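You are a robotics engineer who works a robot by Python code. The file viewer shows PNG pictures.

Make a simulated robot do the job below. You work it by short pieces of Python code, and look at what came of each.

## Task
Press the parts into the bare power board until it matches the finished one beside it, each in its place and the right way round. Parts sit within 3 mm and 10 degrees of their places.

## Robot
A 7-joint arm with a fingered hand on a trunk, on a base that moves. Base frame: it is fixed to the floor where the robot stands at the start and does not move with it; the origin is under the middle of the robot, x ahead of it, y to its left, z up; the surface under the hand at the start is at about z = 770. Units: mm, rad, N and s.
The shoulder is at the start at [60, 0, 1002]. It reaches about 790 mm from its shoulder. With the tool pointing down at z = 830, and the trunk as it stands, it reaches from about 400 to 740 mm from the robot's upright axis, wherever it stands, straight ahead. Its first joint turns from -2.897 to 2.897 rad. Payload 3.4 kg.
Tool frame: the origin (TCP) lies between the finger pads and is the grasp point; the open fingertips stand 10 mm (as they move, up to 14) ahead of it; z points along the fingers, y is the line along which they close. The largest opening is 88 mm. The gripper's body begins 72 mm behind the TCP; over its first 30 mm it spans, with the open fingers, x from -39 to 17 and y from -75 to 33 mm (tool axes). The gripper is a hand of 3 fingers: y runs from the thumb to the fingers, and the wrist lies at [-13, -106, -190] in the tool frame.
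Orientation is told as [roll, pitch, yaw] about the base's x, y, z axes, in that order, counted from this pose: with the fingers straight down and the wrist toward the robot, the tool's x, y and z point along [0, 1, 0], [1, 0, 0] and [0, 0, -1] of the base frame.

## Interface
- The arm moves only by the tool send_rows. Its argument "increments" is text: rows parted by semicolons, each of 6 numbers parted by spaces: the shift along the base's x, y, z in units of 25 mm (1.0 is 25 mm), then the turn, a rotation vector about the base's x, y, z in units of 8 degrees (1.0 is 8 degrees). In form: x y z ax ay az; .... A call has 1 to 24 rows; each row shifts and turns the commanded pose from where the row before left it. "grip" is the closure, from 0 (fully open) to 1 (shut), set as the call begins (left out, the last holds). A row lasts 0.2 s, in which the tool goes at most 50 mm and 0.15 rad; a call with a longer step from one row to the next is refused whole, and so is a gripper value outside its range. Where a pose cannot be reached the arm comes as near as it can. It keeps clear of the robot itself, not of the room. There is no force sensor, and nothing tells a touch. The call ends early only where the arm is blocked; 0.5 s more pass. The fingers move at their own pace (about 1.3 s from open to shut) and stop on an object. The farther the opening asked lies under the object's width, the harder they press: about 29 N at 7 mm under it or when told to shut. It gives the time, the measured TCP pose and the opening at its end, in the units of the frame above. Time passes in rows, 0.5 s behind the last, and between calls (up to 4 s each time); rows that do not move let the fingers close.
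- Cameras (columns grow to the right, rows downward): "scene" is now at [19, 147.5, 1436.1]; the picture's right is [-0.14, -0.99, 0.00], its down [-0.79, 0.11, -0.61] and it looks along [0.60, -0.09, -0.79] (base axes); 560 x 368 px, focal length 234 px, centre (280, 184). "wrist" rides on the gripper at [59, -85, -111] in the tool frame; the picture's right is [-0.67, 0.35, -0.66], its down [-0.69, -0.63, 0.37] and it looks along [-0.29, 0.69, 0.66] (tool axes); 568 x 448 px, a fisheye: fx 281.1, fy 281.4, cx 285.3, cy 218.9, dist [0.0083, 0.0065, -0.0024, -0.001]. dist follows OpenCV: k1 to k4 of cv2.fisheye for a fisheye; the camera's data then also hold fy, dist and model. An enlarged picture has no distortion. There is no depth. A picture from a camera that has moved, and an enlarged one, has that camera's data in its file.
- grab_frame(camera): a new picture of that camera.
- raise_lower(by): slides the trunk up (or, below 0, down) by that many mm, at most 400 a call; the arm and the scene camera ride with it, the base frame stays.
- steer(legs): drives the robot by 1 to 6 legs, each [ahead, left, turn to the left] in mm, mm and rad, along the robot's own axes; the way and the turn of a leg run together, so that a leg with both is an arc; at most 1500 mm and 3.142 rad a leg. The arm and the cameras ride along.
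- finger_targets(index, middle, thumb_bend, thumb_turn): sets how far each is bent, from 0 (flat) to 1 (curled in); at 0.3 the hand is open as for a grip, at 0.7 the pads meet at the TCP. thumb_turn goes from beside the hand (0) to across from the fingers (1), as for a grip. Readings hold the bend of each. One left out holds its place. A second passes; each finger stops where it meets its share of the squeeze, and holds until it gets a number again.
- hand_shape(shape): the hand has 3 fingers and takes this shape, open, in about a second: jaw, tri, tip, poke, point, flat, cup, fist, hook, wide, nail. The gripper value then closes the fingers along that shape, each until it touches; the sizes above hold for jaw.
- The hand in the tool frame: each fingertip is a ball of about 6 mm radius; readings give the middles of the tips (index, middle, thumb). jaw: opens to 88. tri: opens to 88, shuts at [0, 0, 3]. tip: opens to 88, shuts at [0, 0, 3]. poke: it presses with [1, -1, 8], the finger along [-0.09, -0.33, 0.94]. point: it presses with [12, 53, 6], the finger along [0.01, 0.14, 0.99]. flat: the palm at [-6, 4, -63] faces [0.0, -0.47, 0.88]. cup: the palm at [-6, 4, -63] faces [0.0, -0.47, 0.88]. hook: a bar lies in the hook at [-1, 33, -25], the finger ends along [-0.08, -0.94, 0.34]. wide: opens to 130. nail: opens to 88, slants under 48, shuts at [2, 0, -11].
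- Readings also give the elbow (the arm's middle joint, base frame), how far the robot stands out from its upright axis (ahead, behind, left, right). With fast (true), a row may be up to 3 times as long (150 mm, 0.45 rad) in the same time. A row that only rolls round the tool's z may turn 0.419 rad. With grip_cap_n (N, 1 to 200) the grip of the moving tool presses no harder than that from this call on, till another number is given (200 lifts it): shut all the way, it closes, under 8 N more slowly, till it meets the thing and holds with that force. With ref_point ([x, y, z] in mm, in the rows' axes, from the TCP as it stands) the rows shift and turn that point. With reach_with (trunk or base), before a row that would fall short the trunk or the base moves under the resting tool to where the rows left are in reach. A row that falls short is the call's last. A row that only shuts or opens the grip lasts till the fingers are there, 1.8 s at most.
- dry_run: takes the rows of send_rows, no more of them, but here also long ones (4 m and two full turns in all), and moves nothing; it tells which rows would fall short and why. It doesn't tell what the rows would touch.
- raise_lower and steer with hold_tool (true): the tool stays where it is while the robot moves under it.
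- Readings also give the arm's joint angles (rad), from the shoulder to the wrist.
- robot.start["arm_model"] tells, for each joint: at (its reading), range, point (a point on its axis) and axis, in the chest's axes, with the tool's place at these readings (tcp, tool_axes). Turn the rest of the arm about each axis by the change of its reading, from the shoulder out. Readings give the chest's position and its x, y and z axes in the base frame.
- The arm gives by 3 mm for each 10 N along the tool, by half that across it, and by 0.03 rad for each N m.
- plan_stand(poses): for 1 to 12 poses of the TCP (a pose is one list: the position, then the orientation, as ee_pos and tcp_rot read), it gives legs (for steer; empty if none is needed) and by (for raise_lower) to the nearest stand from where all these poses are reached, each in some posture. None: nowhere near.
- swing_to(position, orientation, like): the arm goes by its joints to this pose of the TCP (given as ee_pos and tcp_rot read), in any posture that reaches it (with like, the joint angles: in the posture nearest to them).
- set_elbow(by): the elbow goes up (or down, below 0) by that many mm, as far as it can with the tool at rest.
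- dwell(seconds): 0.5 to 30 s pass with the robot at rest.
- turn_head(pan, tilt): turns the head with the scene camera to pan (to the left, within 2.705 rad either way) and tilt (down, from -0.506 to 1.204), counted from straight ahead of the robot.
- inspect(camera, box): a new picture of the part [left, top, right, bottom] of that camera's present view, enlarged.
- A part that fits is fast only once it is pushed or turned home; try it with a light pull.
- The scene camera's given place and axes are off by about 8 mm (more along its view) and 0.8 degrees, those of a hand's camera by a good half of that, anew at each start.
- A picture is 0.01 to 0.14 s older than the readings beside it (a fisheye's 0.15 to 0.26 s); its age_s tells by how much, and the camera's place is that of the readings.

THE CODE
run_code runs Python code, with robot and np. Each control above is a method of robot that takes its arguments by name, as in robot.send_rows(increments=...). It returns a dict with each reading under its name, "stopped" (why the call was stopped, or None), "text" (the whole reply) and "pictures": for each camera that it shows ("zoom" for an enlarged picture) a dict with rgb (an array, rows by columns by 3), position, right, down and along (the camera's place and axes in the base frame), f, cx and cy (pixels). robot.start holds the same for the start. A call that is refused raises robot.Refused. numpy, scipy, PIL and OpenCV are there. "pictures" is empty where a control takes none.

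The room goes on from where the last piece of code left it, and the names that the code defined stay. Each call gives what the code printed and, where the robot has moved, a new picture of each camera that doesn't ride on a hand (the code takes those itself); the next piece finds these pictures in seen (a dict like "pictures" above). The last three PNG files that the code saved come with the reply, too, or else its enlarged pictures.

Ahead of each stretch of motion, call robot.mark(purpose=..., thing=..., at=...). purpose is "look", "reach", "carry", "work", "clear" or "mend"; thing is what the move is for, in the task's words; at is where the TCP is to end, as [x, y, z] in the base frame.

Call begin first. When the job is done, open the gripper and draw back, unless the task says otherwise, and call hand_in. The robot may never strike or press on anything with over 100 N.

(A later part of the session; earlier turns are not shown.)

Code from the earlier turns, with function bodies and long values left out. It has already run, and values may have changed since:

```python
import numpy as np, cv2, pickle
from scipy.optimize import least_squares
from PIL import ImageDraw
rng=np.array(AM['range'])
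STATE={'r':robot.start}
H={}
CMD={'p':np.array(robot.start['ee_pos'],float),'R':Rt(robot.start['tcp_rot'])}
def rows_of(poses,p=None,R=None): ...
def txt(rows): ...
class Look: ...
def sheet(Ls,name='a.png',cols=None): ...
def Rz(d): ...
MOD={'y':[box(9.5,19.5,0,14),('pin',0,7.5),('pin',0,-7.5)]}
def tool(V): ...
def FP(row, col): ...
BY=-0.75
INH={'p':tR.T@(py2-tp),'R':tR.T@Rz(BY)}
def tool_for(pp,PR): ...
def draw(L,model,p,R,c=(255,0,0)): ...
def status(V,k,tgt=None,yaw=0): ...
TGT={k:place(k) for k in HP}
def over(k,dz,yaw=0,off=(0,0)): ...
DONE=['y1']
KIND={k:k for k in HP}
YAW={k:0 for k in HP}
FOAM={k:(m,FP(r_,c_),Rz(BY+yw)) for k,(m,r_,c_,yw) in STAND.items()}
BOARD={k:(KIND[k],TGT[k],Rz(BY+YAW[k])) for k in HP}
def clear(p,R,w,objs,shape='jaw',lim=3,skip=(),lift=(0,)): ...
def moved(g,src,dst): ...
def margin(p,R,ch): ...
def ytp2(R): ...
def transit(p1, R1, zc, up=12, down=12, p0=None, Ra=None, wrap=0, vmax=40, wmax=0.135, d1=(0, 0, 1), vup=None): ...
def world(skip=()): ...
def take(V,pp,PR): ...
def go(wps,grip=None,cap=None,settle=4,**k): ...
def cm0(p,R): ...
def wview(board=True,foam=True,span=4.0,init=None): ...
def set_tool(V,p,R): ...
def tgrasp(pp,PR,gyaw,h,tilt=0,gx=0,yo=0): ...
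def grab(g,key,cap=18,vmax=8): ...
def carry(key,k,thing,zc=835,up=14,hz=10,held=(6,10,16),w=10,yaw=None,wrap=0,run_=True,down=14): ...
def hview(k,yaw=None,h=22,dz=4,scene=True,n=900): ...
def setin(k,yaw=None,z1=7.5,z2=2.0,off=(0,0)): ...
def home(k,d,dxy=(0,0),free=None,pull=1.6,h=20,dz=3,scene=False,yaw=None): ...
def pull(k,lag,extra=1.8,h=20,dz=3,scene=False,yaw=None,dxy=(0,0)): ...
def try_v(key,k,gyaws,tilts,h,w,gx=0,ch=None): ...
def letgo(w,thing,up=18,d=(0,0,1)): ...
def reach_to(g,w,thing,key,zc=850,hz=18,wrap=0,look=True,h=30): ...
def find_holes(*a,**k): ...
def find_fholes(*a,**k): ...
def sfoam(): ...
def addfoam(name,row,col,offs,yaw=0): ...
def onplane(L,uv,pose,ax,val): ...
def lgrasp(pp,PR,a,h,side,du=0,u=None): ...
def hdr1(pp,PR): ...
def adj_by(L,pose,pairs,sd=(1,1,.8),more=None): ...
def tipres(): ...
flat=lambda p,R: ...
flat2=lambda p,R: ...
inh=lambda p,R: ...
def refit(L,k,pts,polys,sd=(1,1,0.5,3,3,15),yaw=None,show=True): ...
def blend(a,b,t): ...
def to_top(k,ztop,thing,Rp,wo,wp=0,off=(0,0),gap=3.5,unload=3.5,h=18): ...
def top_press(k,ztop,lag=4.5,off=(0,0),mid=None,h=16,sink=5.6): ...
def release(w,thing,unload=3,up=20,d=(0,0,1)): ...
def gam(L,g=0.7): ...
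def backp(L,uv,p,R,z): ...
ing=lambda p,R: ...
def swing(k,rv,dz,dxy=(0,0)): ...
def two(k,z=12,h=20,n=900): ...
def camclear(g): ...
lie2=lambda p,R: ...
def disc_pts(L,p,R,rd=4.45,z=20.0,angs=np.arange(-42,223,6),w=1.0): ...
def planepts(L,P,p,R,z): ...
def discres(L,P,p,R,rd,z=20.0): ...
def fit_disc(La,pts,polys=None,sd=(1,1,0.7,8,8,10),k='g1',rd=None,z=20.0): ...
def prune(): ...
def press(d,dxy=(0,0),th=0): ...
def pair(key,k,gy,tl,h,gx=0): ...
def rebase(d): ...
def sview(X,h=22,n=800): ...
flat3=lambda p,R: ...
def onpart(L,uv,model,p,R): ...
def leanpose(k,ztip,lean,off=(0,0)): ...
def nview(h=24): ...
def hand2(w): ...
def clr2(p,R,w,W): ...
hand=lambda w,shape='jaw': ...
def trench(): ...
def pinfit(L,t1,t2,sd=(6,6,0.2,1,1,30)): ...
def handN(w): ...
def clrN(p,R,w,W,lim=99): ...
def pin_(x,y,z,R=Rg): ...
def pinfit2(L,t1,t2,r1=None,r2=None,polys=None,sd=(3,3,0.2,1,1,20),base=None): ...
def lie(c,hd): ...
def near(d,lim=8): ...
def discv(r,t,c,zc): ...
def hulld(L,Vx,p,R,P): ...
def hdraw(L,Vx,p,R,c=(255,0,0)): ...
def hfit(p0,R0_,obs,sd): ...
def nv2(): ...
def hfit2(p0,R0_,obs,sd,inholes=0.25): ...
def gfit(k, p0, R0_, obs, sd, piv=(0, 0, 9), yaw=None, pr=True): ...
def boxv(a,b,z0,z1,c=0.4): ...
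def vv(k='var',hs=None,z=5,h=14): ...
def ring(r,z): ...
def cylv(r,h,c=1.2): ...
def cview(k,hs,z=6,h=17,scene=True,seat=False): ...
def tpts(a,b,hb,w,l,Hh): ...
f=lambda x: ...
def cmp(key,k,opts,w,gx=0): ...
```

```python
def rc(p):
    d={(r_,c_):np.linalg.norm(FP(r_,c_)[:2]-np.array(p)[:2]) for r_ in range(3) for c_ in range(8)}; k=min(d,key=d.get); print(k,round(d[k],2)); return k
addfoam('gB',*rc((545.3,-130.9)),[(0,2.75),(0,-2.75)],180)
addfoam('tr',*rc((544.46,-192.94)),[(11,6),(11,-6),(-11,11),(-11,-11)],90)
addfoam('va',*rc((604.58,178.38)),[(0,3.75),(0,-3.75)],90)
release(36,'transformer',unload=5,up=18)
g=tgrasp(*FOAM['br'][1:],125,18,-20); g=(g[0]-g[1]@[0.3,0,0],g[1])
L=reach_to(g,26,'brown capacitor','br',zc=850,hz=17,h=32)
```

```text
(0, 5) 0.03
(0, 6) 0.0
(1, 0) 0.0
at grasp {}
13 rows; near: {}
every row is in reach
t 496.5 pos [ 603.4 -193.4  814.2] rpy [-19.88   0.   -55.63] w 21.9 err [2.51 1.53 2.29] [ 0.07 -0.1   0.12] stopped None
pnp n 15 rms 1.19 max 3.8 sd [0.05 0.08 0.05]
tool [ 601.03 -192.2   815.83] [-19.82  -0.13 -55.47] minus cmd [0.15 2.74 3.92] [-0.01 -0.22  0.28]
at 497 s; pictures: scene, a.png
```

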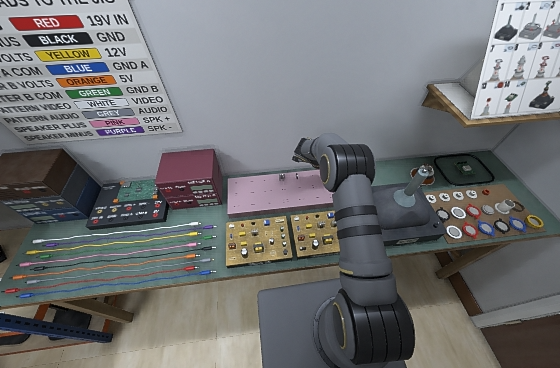

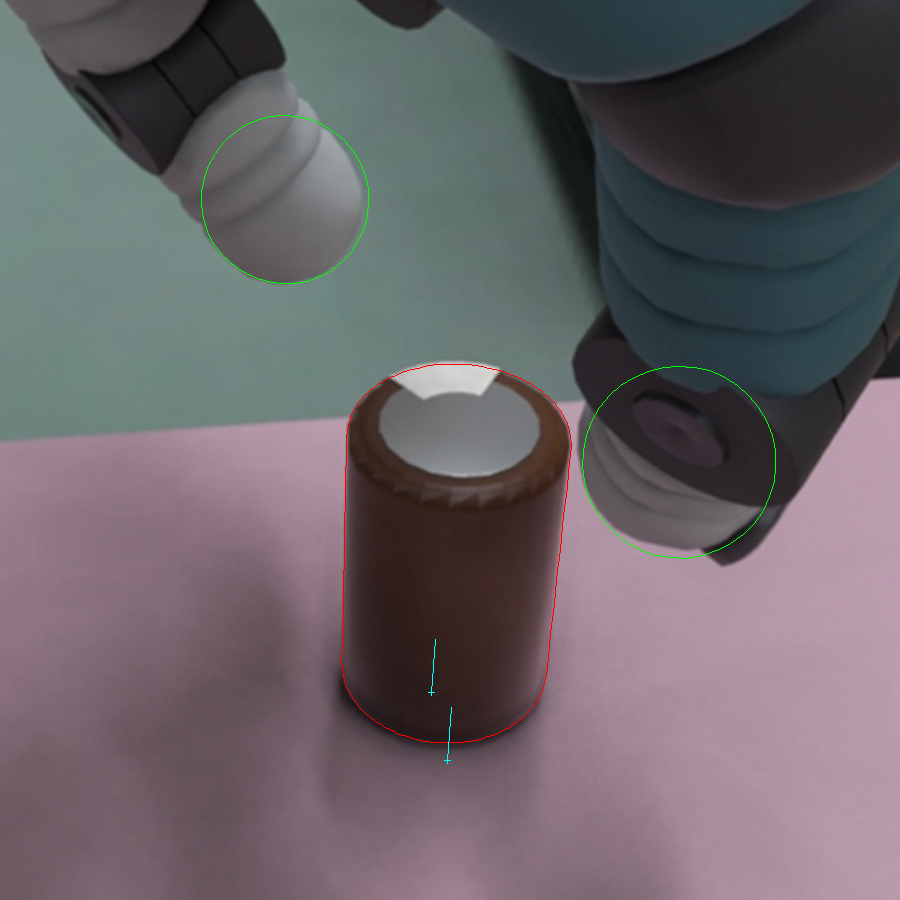

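```python
m,p0,R0b=FOAM['br']
Lc=Look(L.V,p0+[0,0,25],h=10,n=900); Lc.im=gam(Lc,0.7); Lc.im.save('b.png')
print(L.V.tips)
Lg=grab(g,'br',cap=19)
V=Lg.V; print('pinch in part',[INH['R'].T@(V.tips[i]-INH['p']) for i in (0,2)], 'along tool x',[(V.tips[i]-INH['p']-INH['R'][:,2]*((V.tips[i]-INH['p'])@INH['R'][:,2]))[0] for i in (0,2)])
print(carry('br','br2','brown capacitor',held=(8,8,25),w=12,up=16,zc=850,hz=10,down=24,run_=False))
```

```text
[[ -0.1  17.8   3.5]
 [ -7.5  -2.7 -40. ]
 [  1.  -20.1   3.3]]
t 497.9 pos [ 600.6 -195.3  795.8] rpy [-20.28   0.4  -56.09] w 21.9 err [0.99 0.89 2.  ] [ 0.17  0.23 -0.06] stopped None
t 499.9 pos [ 600.7 -195.2  795.4] rpy [-20.28   0.29 -56.09] w 7.6 err [1.09 0.99 1.6 ] [ 0.07  0.17 -0.06] stopped None
[[0.5, 10.5, 4.0], [-7.7, -3.5, -48.0], [-0.1, -12.1, 2.1]] [0.65, 1.0, 0.64, 1.0]
pnp n 13 rms 1.02 max 2.9 sd [0.04 0.07 0.04]
tool [ 599.83 -193.55  797.64] [-20.19   0.17 -55.94] minus cmd [0.22 2.64 3.84] [0.03 0.03 0.09]
in hand [ 6.79 -0.06 19.62]
pinch in part [array([-5.64,  9.  , 16.8 ]), array([ 7.18, -9.61, 18.86])] along tool x [np.float64(-0.4890049771365881), np.float64(-0.37876634732282)]
seat [352.53  65.55 792.73] [124.06   0.17 -20.19] {}
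28 rows; near: {'held-foam': (0, -0.5)}
every row is in reach
False
at 500 s; pictures: scene, b.png, c.png
```

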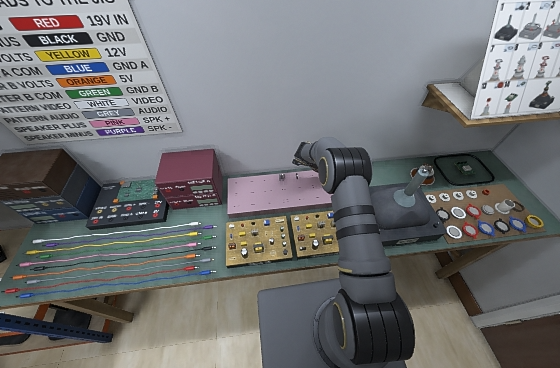

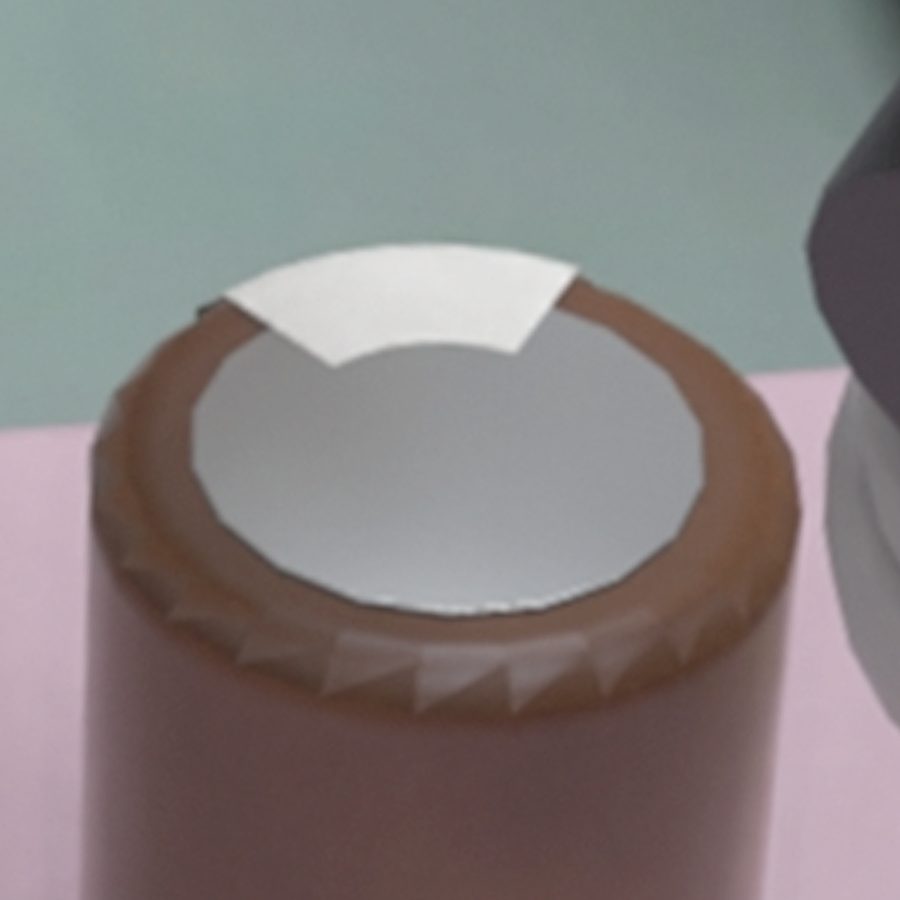

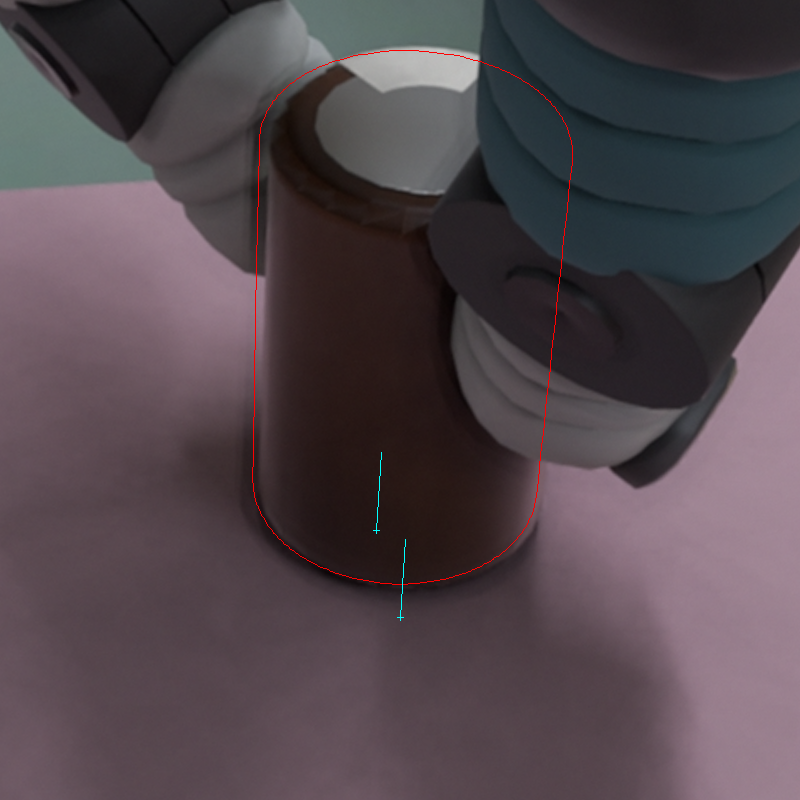

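```python
BC=planepts(Lc,np.array([[334,368],[518,355],[221,296],[580,267]],float),p0,R0b,25.2); print(BC)
e=planepts(Lc,np.array([[191,440],[222,520],[315,587],[430,613],[540,607],[650,567],[704,470],[672,378],[620,332],[222,358]],float),p0,R0b,25.1); print(np.hypot(e[:,0],e[:,1]),e.mean(0))
if carry('br','br2','brown capacitor',held=(8,8,25),w=12,up=16,zc=850,hz=10,down=24):
    V=wview(); pp,PR=status(V,'br2')
    BRV=cylv(8,25); BRT=ring(5.7,25.1)
    Lb=Look(V,pp+[0,0,9],h=20,n=1000); La=sview(pp+[0,0,10],20,1000)
    for X in (Lb,La): X.im=gam(X,0.58); X.d=ImageDraw.Draw(X.im); hdraw(X,BRV,pp,PR); X.dot([H['br2',0],H['br2',1]],(0,255,0)); X.dot([pp+PR@x for x in BC]+[pp+PR@[0,s*3.75,-6] for s in(1,-1)],(255,0,0))
    sheet([Lb,La])
```

```text
[[-2.12  2.96 25.2 ]
 [ 2.09  2.93 25.2 ]
 [-4.24  5.87 25.2 ]
 [ 4.12  5.98 25.2 ]]
[5.76 5.76 5.81 5.76 5.74 5.86 5.66 5.72 5.84 5.89] [-0.09 -1.36 25.1 ]
seat [352.53  65.55 792.73] [124.06   0.17 -20.19] {}
28 rows; near: {'held-foam': (0, -0.5)}
every row is in reach
t 507.6 pos [355.6  64.4 800.3] rpy [-20.23   0.34 123.87] w 8.3 err [2.43 0.44 0.39] [-0.12 -0.12 -0.18] stopped None
[[0.9, 8.8, 3.1], [-7.2, -2.3, -48.7], [0.0, -12.6, 2.2]]
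pnp n 9 rms 0.41 max 0.9 sd [0.12 0.09 0.16]
tool [352.83  66.17 802.58] [-20.21   0.21 123.99] minus cmd [-0.34  2.21  2.67] [-0.03 -0.04 -0.07]
part-target [0.32 0.61 9.85] tips [0.32 0.61 3.85] rot [-0.03 -0.04 -0.07]
pnp n 41 rms 0.26 max 1.0 sd [0.61 0.75 0.2 ]
at 508 s; pictures: scene, a.png
```

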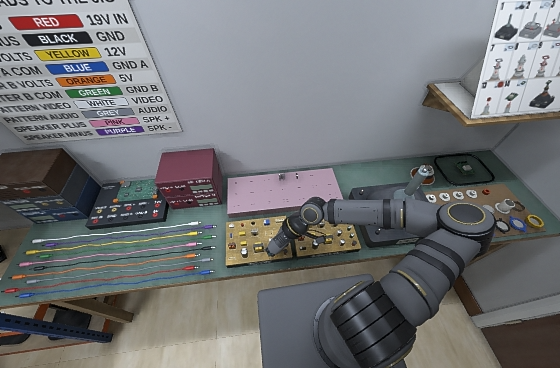

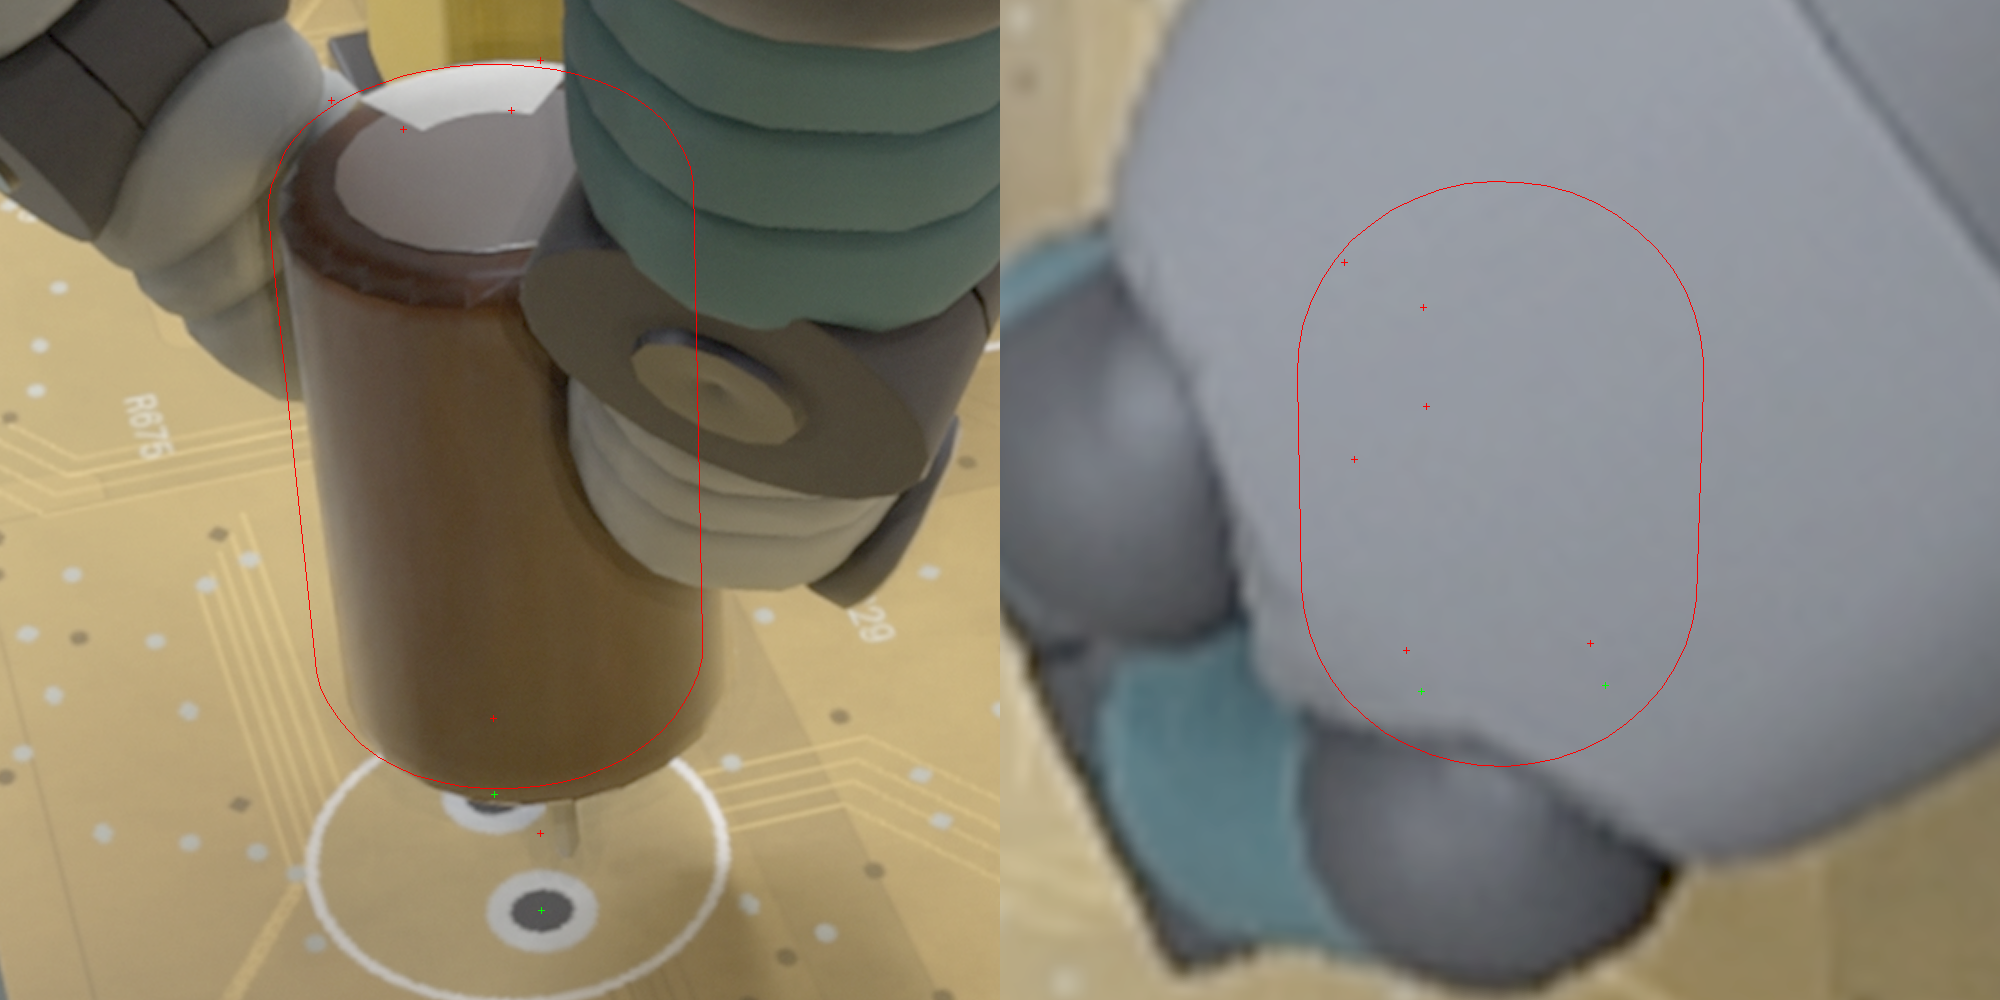

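```python
BRT=ring(5.78,25.1); tp,tR=tool(V); pb=pp+tR@[0.25,-1.1,-0.4]
obs=[(Lb,3,[(BC[0],(422,131)),(BC[1],(531,114)),(BC[2],(360,98)),((0,-3.75,-6),(568,857))],[(BRV,[(282,225),(302,400),(322,550),(346,690),(385,762),(450,795),(530,806),(600,797),(675,760),(715,705),(723,620)]),(BRT,[(336,178),(352,215),(410,243),(470,251),(530,246)])],[((0,-3.75,0),(0,-3.75,-6),[(566,808)])])]
q=gfit('br2',pb,PR,obs,(0.5,0.5,0.5,6,6,10),piv=(0,0,18)); take(V,*q)
gs=tool_for(TGT['br2'],Rz(BY)); print(ytp2(gs[1]),near(clr2(*gs,20,world()),12),margin(*gs,STATE['r']['chest position'])[:2])
print(robot.dry_run(increments=txt(rows_of([over('br2',7.8),over('br2',-5)])))['text'][:40])
```

```text
[ 0.   0.4  0.4  0.5 -1.4  1.6 -0.9 -0.3 -0.2  0.7  0.6 -1.2  0.4  0.1  0.5  0.9  0.4 -1.4 -2.5 -0.1  0.4 -0.   0.2  0.4  1.7  0.1 -0.4  0.4 -0.4 -0.2 -0.5] sd [0.07 0.3  0.24 0.36 0.22 1.02]
x [ 0.03 -0.19  0.2  -2.33 -1.08 -5.26] base [ 0.96 -1.44 10.36] tips [ 1.06 -1.69  4.36] rot [-2.36 -1.12 -5.33]
in hand [ 7.19 -2.12 18.93]
[129.33  -2.35 -20.72] {'board': 10.3} (np.float64(0.00012288545570271356), np.float64(0.2983347771715765))
every row is in reach
fingertips at the
at 508 s; pictures: scene
```

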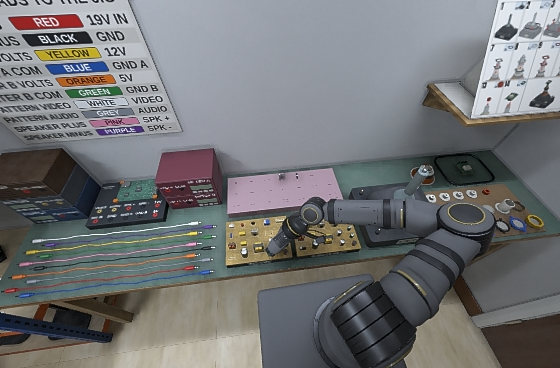

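```python
r=go([over('br2',7.8,-1)],vmax=3,wmax=0.05); print(r['fingertips'])
def cview(k,hs,z=6,h=17,scene=True,seat=False,foam=True,marks=()):
    V=wview(foam=foam,span=6); pp,PR=status(V,k,yaw=YAW[k]); c=(TGT[k] if seat else pp)
    Ls=[Look(V,c+[0,0,z],h=h,n=1000)]
    if scene:
        La=sview(c+[0,0,z+2],h,1000)
        if len(La.V.obs)>=6: Ls.append(La)
    for X in Ls:
        X.im=gam(X,0.58); X.d=ImageDraw.Draw(X.im)
        for Vx in hs:
            hdraw(X,Vx,pp,PR)
            if seat: hdraw(X,Vx,TGT[k],Rz(BY+YAW[k]),(0,0,255))
        if len(marks): X.dot([pp+PR@x for x in marks],(255,0,0))
        if not seat: draw(X,[m for m in MOD[KIND[k]] if m[0]=='pin'],pp,PR,(255,0,0)); X.dot([H[q] for q in H if q[0]==k],(0,255,0))
    sheet(Ls); return Ls
Ls=cview('br2',[BRV,BRT],z=9,h=20,scene=False,marks=BC)
```

```text
t 509.3 pos [354.6  64.3 797.9] rpy [-20.63  -2.12 128.51] w 8.3 err [ 2.11 -0.19  0.47] [-0.26 -0.11  0.12] stopped None
[[0.9, 8.8, 3.1], [-7.2, -2.3, -48.7], [0.0, -12.6, 2.2]]
pnp n 5 rms 0.12 max 0.2 sd [0.15 0.13 0.17]
tool [352.76  66.68 800.74] [-20.59  -2.29 128.5 ] minus cmd [0.27 2.18 3.31] [-0.16  0.03  0.11]
part-target [ 0.58 -0.07  8.45] tips [ 0.58 -0.08  2.45] rot [-0.13  0.06 -0.82]
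at 509 s; pictures: scene, a.png
```

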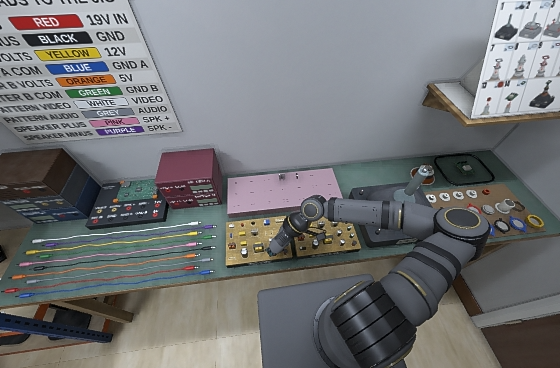

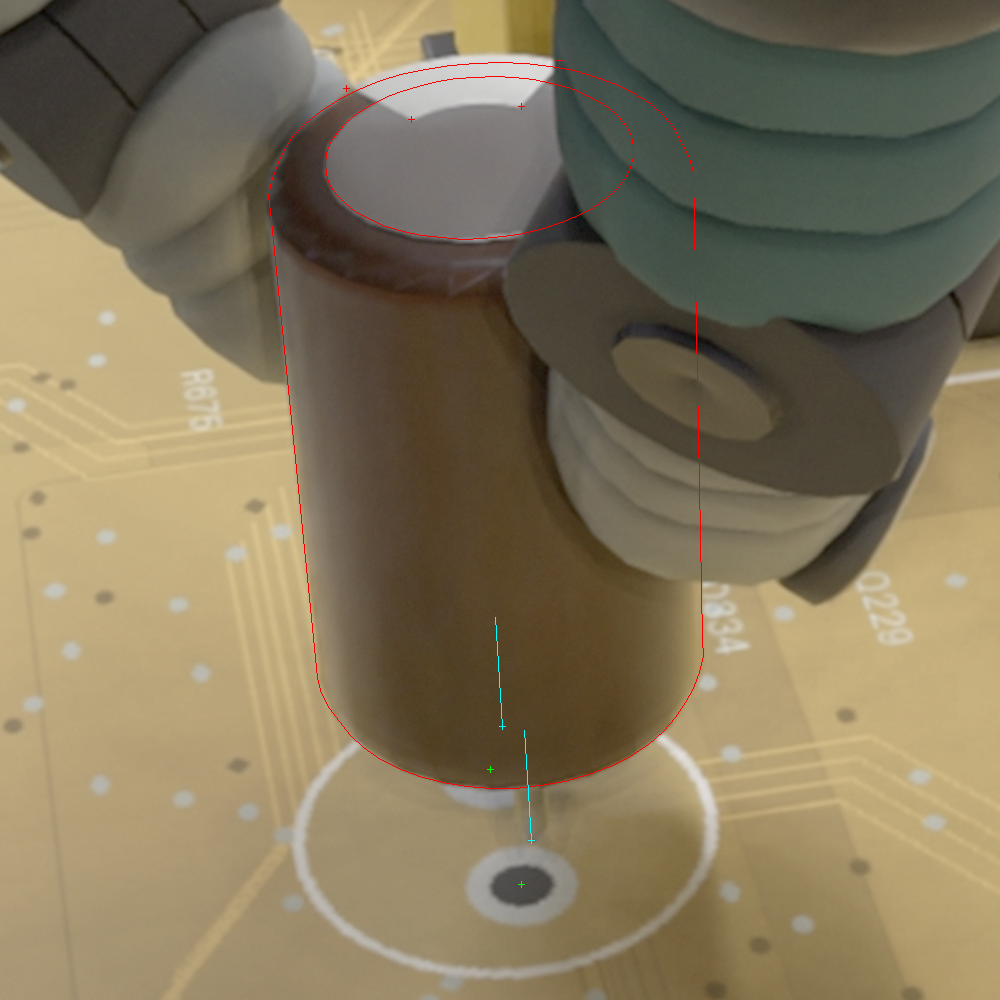

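```python
robot.mark(purpose='work',thing='brown capacitor',at=list(tool_for(TGT['br2'],Rz(BY))[0]))
setin('br2',yaw=-0.5,z1=6.8,z2=2.8)
Ls=cview('br2',[BRV,BRT],z=12,h=22,scene=False,seat=True)
```

```text
t 511.4 pos [354.7  65.8 795.2] rpy [-20.63  -2.12 128.51] w 8.3 err [2.82 1.29 3.41] [-0.39 -0.04 -0.2 ] stopped None
[[0.9, 8.8, 3.1], [-7.2, -2.3, -48.7], [0.0, -12.6, 2.2]]
pnp n 5 rms 0.22 max 0.5 sd [0.15 0.13 0.16]
tool [352.01  66.8  796.62] [-20.58  -2.37 128.53] minus cmd [0.14 2.28 4.83] [-0.22  0.16 -0.18]
part-target [-0.18  0.07  4.32] tips [-0.19  0.06 -1.68] rot [-0.07  0.13 -0.79]
at 511 s; pictures: scene, a.png
```

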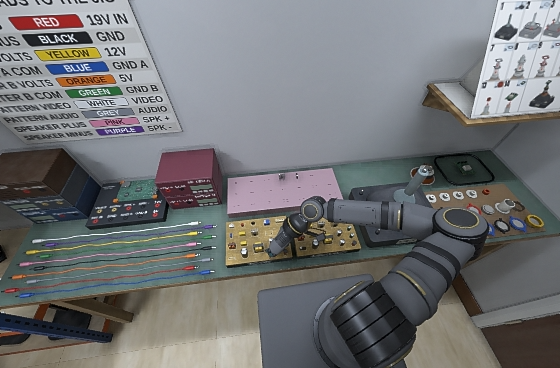

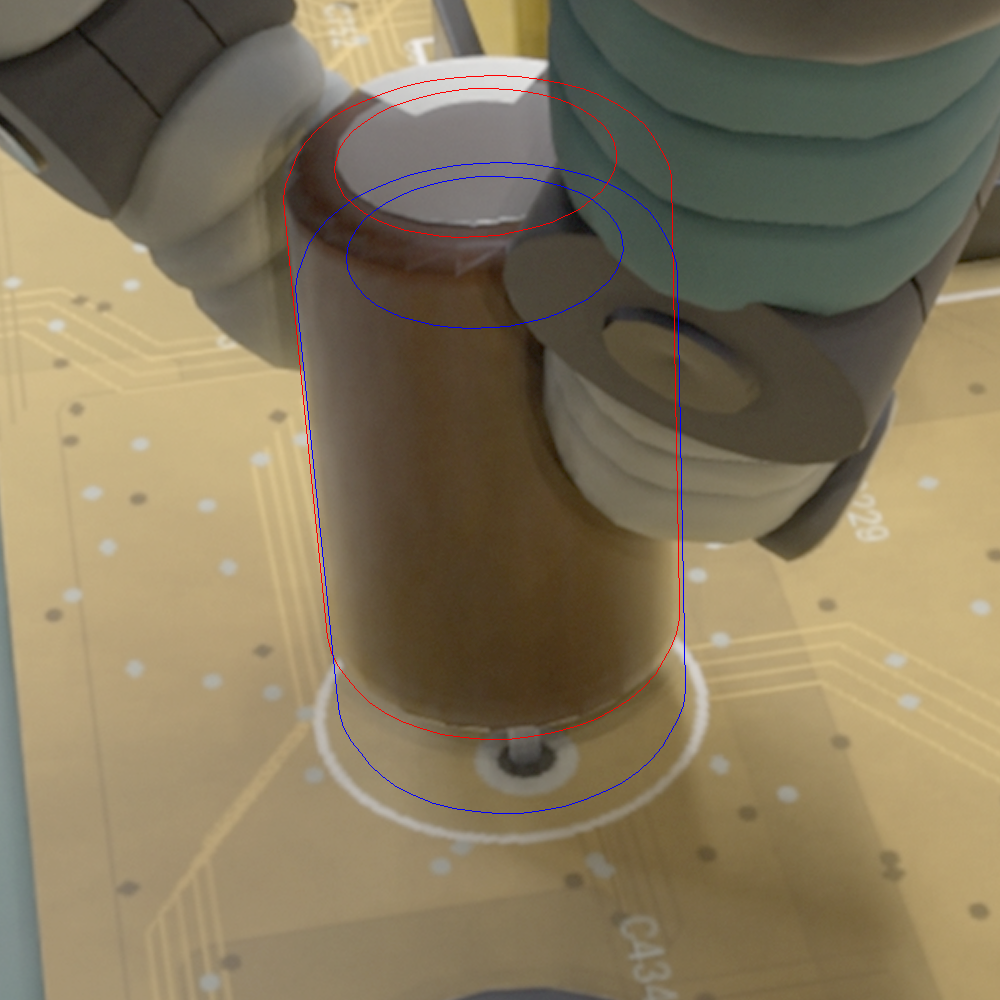

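```python
r=go([(CMD['p']+[0.1,-0.1,-7.2],CMD['R'])],vmax=2,cap=22); print(r['fingertips'])
Ls=cview('br2',[BRV,BRT],z=12,h=22,scene=False,seat=True)
```

```text
t 513.5 pos [354.7  65.8 789.2] rpy [-20.74  -2.35 128.74] w 8.4 err [2.72 1.39 4.61] [-0.14  0.01  0.03] stopped None
[[0.9, 8.8, 3.1], [-7.2, -2.3, -48.7], [0.0, -12.6, 2.2]]
pnp n 4 rms 0.22 max 0.4 sd [0.31 0.33 0.56]
tool [352.09  67.39 790.7 ] [-20.84  -2.44 128.95] minus cmd [0.11 2.98 6.11] [-0.01 -0.01  0.23]
part-target [-0.04  0.75 -1.6 ] tips [-0.04  0.77 -7.6 ] rot [ 0.15 -0.03 -0.39]
at 514 s; pictures: scene, a.png
```

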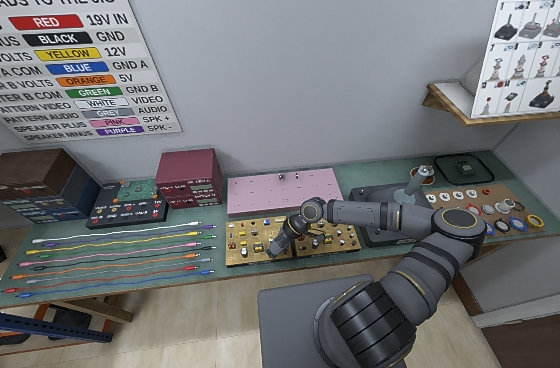

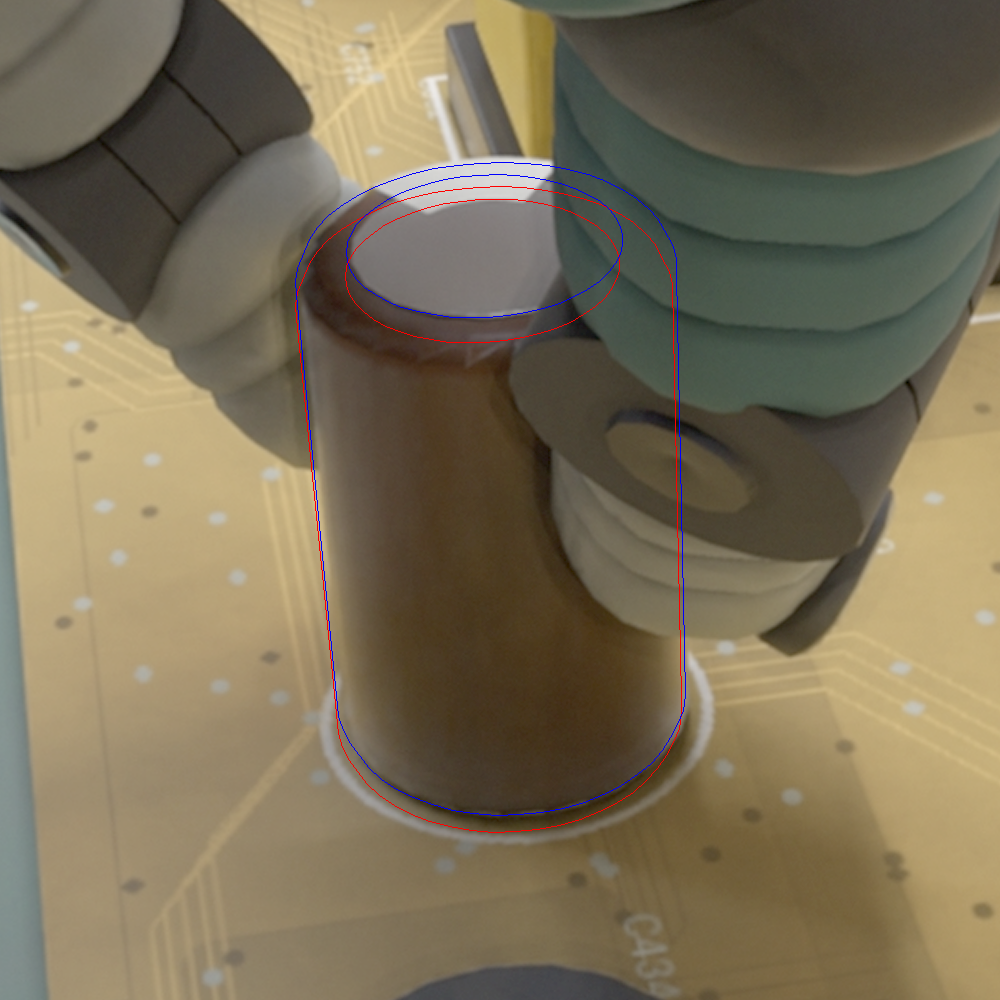

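```python
r=go([(CMD['p']+[0,-0.2,-1.3],CMD['R'])],vmax=2,settle=3); print(r['fingertips'])
Ls=cview('br2',[BRV,BRT],z=12,h=22,scene=False,seat=True)
```

```text
t 514.8 pos [354.7  65.7 788.7] rpy [-20.97  -2.29 128.86] w 7.8 err [2.72 1.49 5.41] [-0.04 -0.2   0.13] stopped None
[[0.9, 8.8, 3.1], [-7.2, -2.3, -48.7], [0.0, -12.6, 2.2]]
pnp n 4 rms 0.28 max 0.5 sd [0.3  0.33 0.56]
tool [352.15  67.35 790.35] [-20.97  -2.42 128.82] minus cmd [0.17 3.13 7.06] [ 0.06 -0.12  0.09]
part-target [ 0.05  0.72 -1.95] tips [ 0.07  0.75 -7.95] rot [ 0.22 -0.15 -0.52]
at 515 s; pictures: scene, a.png
```

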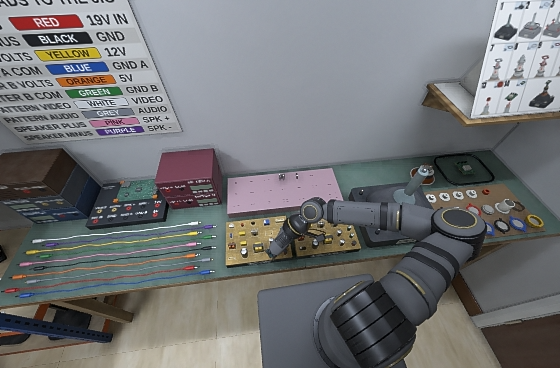

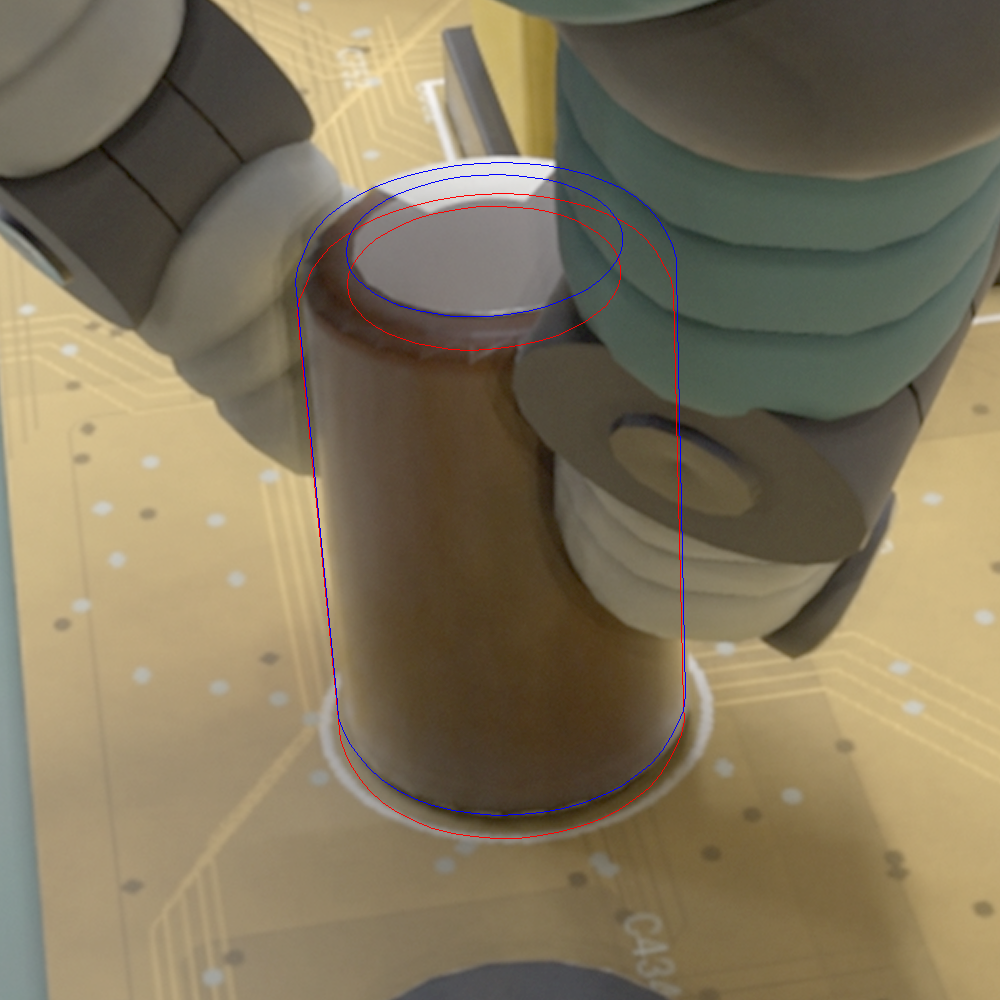

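```python
DONE.append('br2'); prune()
print(MOD['choke'],MOD['big'],FOAM['bridge'])
cmp('bridge','bridge',[(0,11,-20),(0,12,-20),(0,12,-10),(0,12,-28)],5)
cmp('hs','hs2',[(-90,21,-20),(90,21,-20),(0,21,-20)],24,gx=0)
for n_,k_ in (('br','br'),): addfoam('brn',*rc((599.4,-193.7)),[(0,3.75),(0,-3.75)],0)
```

```text
[('box', 16, 22, 0, 4, 0, 0), ('box', 5, 24, 4, 21, 0, 0), ('box', 16, 7.5, 4, 19, 0, 4.6, 1.5), ('box', 16, 7.5, 4, 19, 0, -4.6, 1.5), ('pin', np.float64(5.0), np.float64(7.0)), ('pin', np.float64(5.0), np.float64(-7.0)), ('pin', np.float64(-5.0), np.float64(7.0)), ('pin', np.float64(-5.0), np.float64(-7.0))] [('cyl', 11, 0, 32, 0, 0, 1.8), ('pin', 5, 0), ('pin', -5, 0)] ('bridge', array([656.12, -70.4 , 776.89]), array([[ 0.01, -1.  ,  0.  ],
       [ 1.  ,  0.01,  0.  ],
       [ 0.  ,  0.  ,  1.  ]]))
0 11 -20 pick [ 89.   0. -20.] 0 0.82 {'foam': 4.4} 
   place [ -1.   0. -20.] 0 0.6 {'board': 4.3, 'Bchoke': 4.1} {'board': 4.3, 'Bchoke': 2.1} {'Bchoke': 13.2}
0 12 -20 pick [ 89.   0. -20.] 0 0.82 {'foam': 5.4} 
   place [ -1.   0. -20.] 0 0.6 {'board': 5.3, 'Bchoke': 4.6} {'board': 5.3, 'Bchoke': 2.5} {'Bchoke': 14.1}
0 12 -10 pick [ 89.   0. -10.] 0 0.66 {'foam': 5.4} 
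   place [ -1.   0. -10.] 0 0.46 {'board': 5.3, 'Bchoke': 4.9} {'board': 5.3, 'Bchoke': 2.9} {}
0 12 -28 pick [ 89.   0. -28.] 0 0.91 {'foam': 5.4} 
   place [ -1.   0. -28.] 0 0.72 {'board': 5.4, 'Bchoke': 4.3} {'board': 5.4, 'Bchoke': 2.2} {'Bchoke': 13.1}
-90 21 -20 pick [ 89.   0. -20.] 0 0.89 {} 
   place [-91.   0. -20.] 0 0.72 {'Bhs1': 6.9} {'Bhs1': 3.8} {}
90 21 -20 pick [-91.   0. -20.] 58 0.21 {'wall': -36.0} 
   place [ 89.   0. -20.] 0 0.24 {'Bhs1': 6.5} {'Bhs1': 4.1} {}
0 21 -20 pick [179.   0. -20.] 82 0.15 {'wall': -72.3} 
   place [ -1.   0. -20.] 0 0.33 {'Bbr1': 2.4, 'Brelay': 8.8} {'Bbr1': -0.8, 'Brelay': 6.4} {}
(1, 6) 0.04
at 515 s; pictures: none, as the robot has not moved
```

```python
release(21,'brown capacitor',unload=4,up=18)
g=tgrasp(*FOAM['bridge'][1:],0,11.5,-20)
L=reach_to(g,15,'bridge rectifier','bridge',zc=850,hz=15,h=28)
```

```text
at grasp {}
12 rows; near: {}
every row is in reach
t 520.7 pos [657.1 -70.7 804.7] rpy [-20.11   0.29  89.32] w 14.0 err [1.   1.13 1.4 ] [-0.29 -0.11  0.07] stopped None
pnp n 36 rms 0.91 max 3.4 sd [0.03 0.03 0.02]
tool [656.65 -68.37 805.64] [-20.07   0.03  89.37] minus cmd [0.55 3.46 2.33] [-0.03 -0.07  0.12]
at 521 s; pictures: scene, a.png
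```

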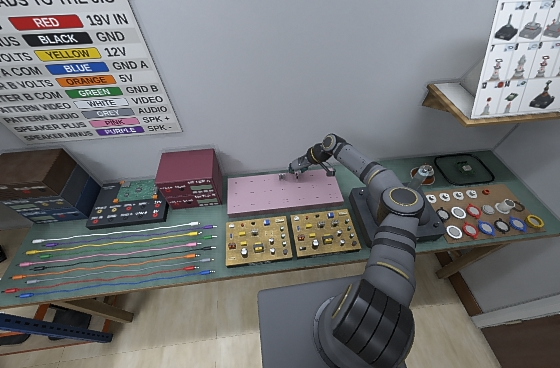

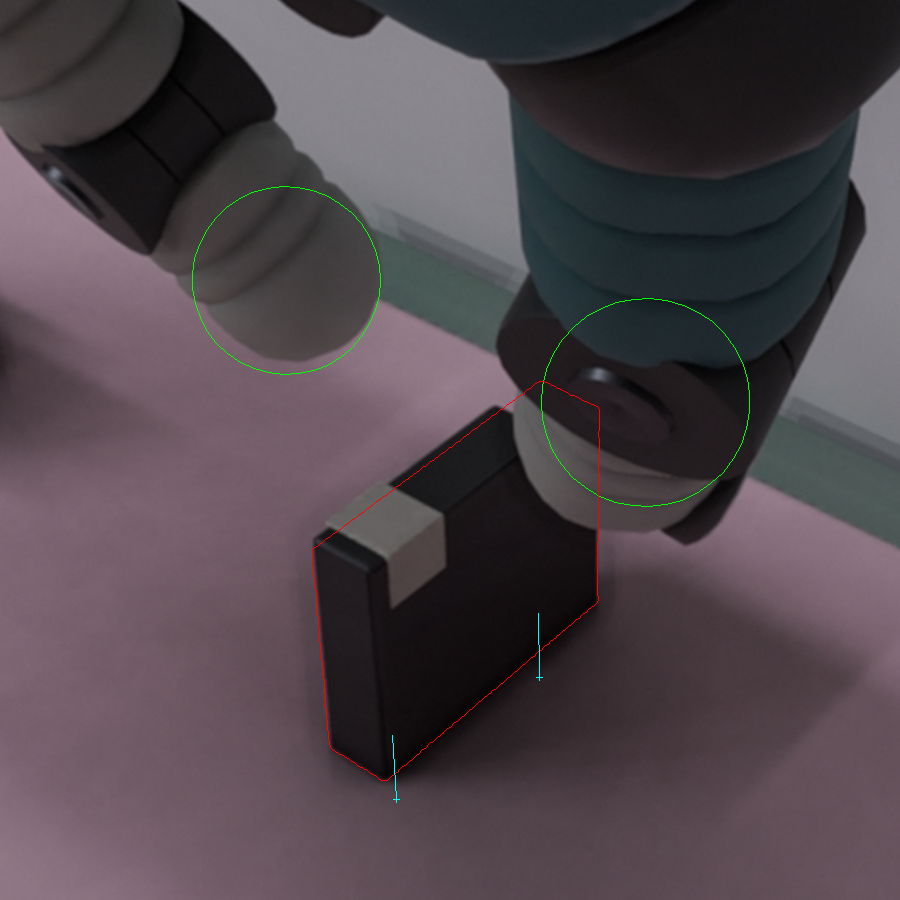

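```python
m,p0,R0b=FOAM['bridge']
Lc=Look(L.V,p0+[0,0,8],h=17,n=1000); Lc.im=gam(Lc,0.5); Lc.im.save('b.png')
print(L.V.tips)
Lg=grab(g,'bridge',cap=19)
V=Lg.V; print('pinch in part',[INH['R'].T@(V.tips[i]-INH['p']) for i in (0,2)]); tips0=V.tips.copy()
print(carry('bridge','bridge','bridge rectifier',held=(2.5,11,18),w=3,up=16,zc=850,hz=10,down=24,run_=False))
```

```text
[[  0.8  13.3   4.2]
 [ -6.8  -2.9 -40.4]
 [ -1.3 -14.3   2.4]]
t 521.8 pos [657.2 -72.4 791.1] rpy [-20.11   0.29  89.32] w 14.0 err [2.31 1.46 2.31] [-0.32 -0.18  0.19] stopped None
t 523.9 pos [657.2 -72.2 791. ] rpy [-20.11   0.17  89.32] w 0.9 err [2.31 1.66 2.21] [-0.21 -0.18  0.19] stopped None
[[1.1, 5.3, 2.9], [-7.2, -2.4, -48.5], [-0.2, -6.8, 1.6]] [0.7, 1.0, 0.69, 1.0]
pnp n 35 rms 0.99 max 3.9 sd [0.02 0.03 0.02]
tool [655.53 -69.68 792.49] [-20.08   0.01  89.36] minus cmd [0.64 4.17 3.7 ] [-0.04 -0.15  0.23]
in hand [ 4.8  -0.71 14.85]
pinch in part [array([ 6.01,  0.64, 12.5 ]), array([-6.09, -0.15, 14.16])]
seat [353.44 199.39 787.57] [ -0.64   0.01 -20.08] {'Bchoke': 1.8}
17 rows; near: {'held-foam': (0, -0.4)}
every row is in reach
False
at 524 s; pictures: scene, b.png, c.png
```

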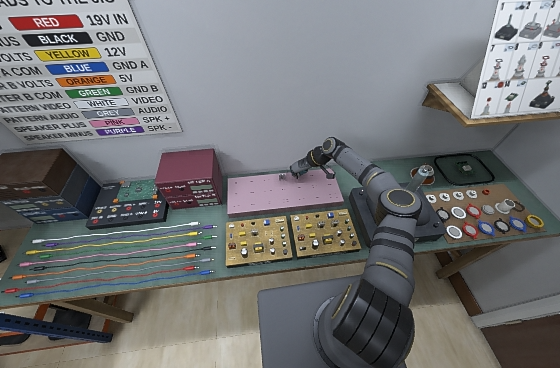

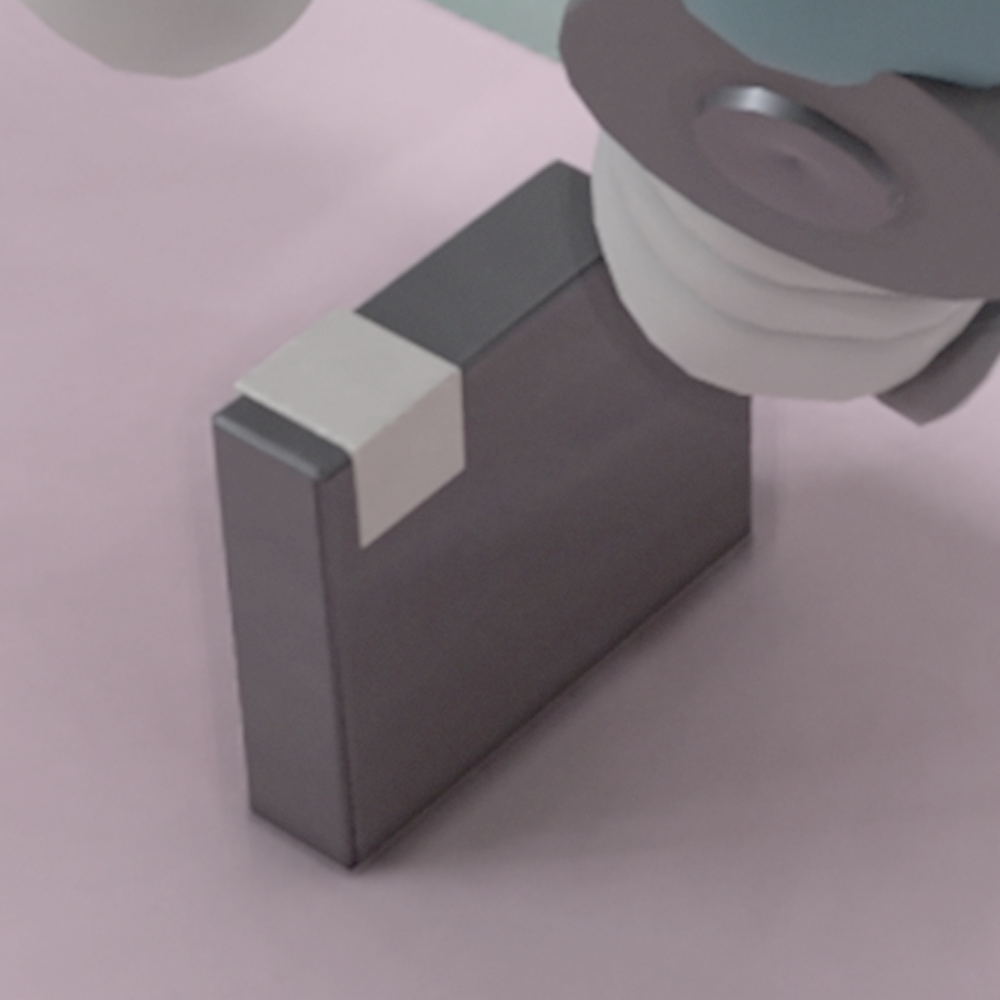

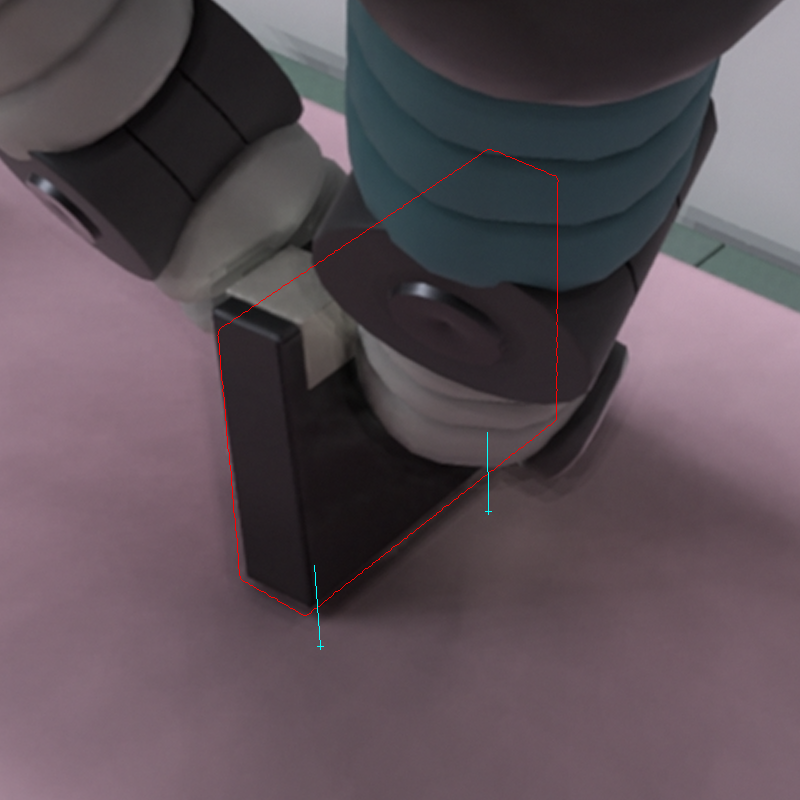

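```python
def bpts(t,l,Hh,mw,y0,y1,zt,zb): return np.array([[t/2,l/2,Hh-0.2],[-t/2,l/2,Hh-0.35],[t/2,l/2,0.2],[-t/2,l/2,0.1],[-t/2,-l/2,0.2],[mw,y1,zt],[mw,y0,zt],[-mw,y0,zt],[-mw,y1,zt],[-mw,y1,zb],[-mw,y0,zb]])
uv=np.array([(213,416),(317,483),(250,810),(353,869),(750,535),(233,386),(355,309),(461,368),(353,450),(362,548),(466,467)],float)
f=lambda x:np.r_[(Lc.uv(p0+[x[0],x[1],0]+bpts(*x[2:])@R0b.T)-uv).ravel(),x[:2]*5]
s=least_squares(f,[0,0,5,22,17.5,2.7,4,9.5,18,14]); print(s.x,s.fun.round(1)); BP=bpts(*s.x[2:])
MOD['bridge']=[('box',s.x[2],s.x[3],0,s.x[4],0,0,0.3)]+MOD['bridge'][1:]; BRB=boxv(s.x[2],s.x[3],0,s.x[4],0.3)
if carry('bridge','bridge','bridge rectifier',held=(2.5,11,18),w=3,up=16,zc=850,hz=11,down=24):
    Ls=cview('bridge',[BRB],z=5,h=19,marks=BP)
```

```text
[-0.04 -0.02  4.6  21.57 17.97  2.42  4.19  9.39 17.97 13.81] [-0.8  1.6  3.8 -1.8  0.4 -1.  -1.9  3.4 -2.  -2.4  6.1  2.6 -6.4 -2.2  1.2 -1.5  0.   0.9 -2.   1.9  1.  -1.9 -0.2 -0.1]
seat [353.44 199.39 787.57] [ -0.64   0.01 -20.08] {'Bchoke': 1.8}
17 rows; near: {'held-foam': (0, -0.4)}
every row is in reach
t 528.5 pos [357.5 200.1 797.7] rpy [-20.28   0.    -0.63] w 0.2 err [3.08 2.01 1.95] [-0.2  -0.    0.01] stopped None
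[[0.6, 3.8, 3.0], [-7.2, -1.9, -49.8], [-1.3, -6.2, 2.5]]
pnp n 19 rms 0.46 max 1.2 sd [0.05 0.05 0.08]
tool [354.15 200.92 800.36] [-20.15  -0.14  -0.58] minus cmd [-0.26  2.83  4.61] [-0.07 -0.14  0.06]
part-target [ 0.75  1.52 12.79] tips [0.77 1.51 6.79] rot [-0.07 -0.14  0.06]
pnp n 43 rms 0.28 max 1.1 sd [0.66 0.8  0.21]
at 529 s; pictures: scene, a.png
```

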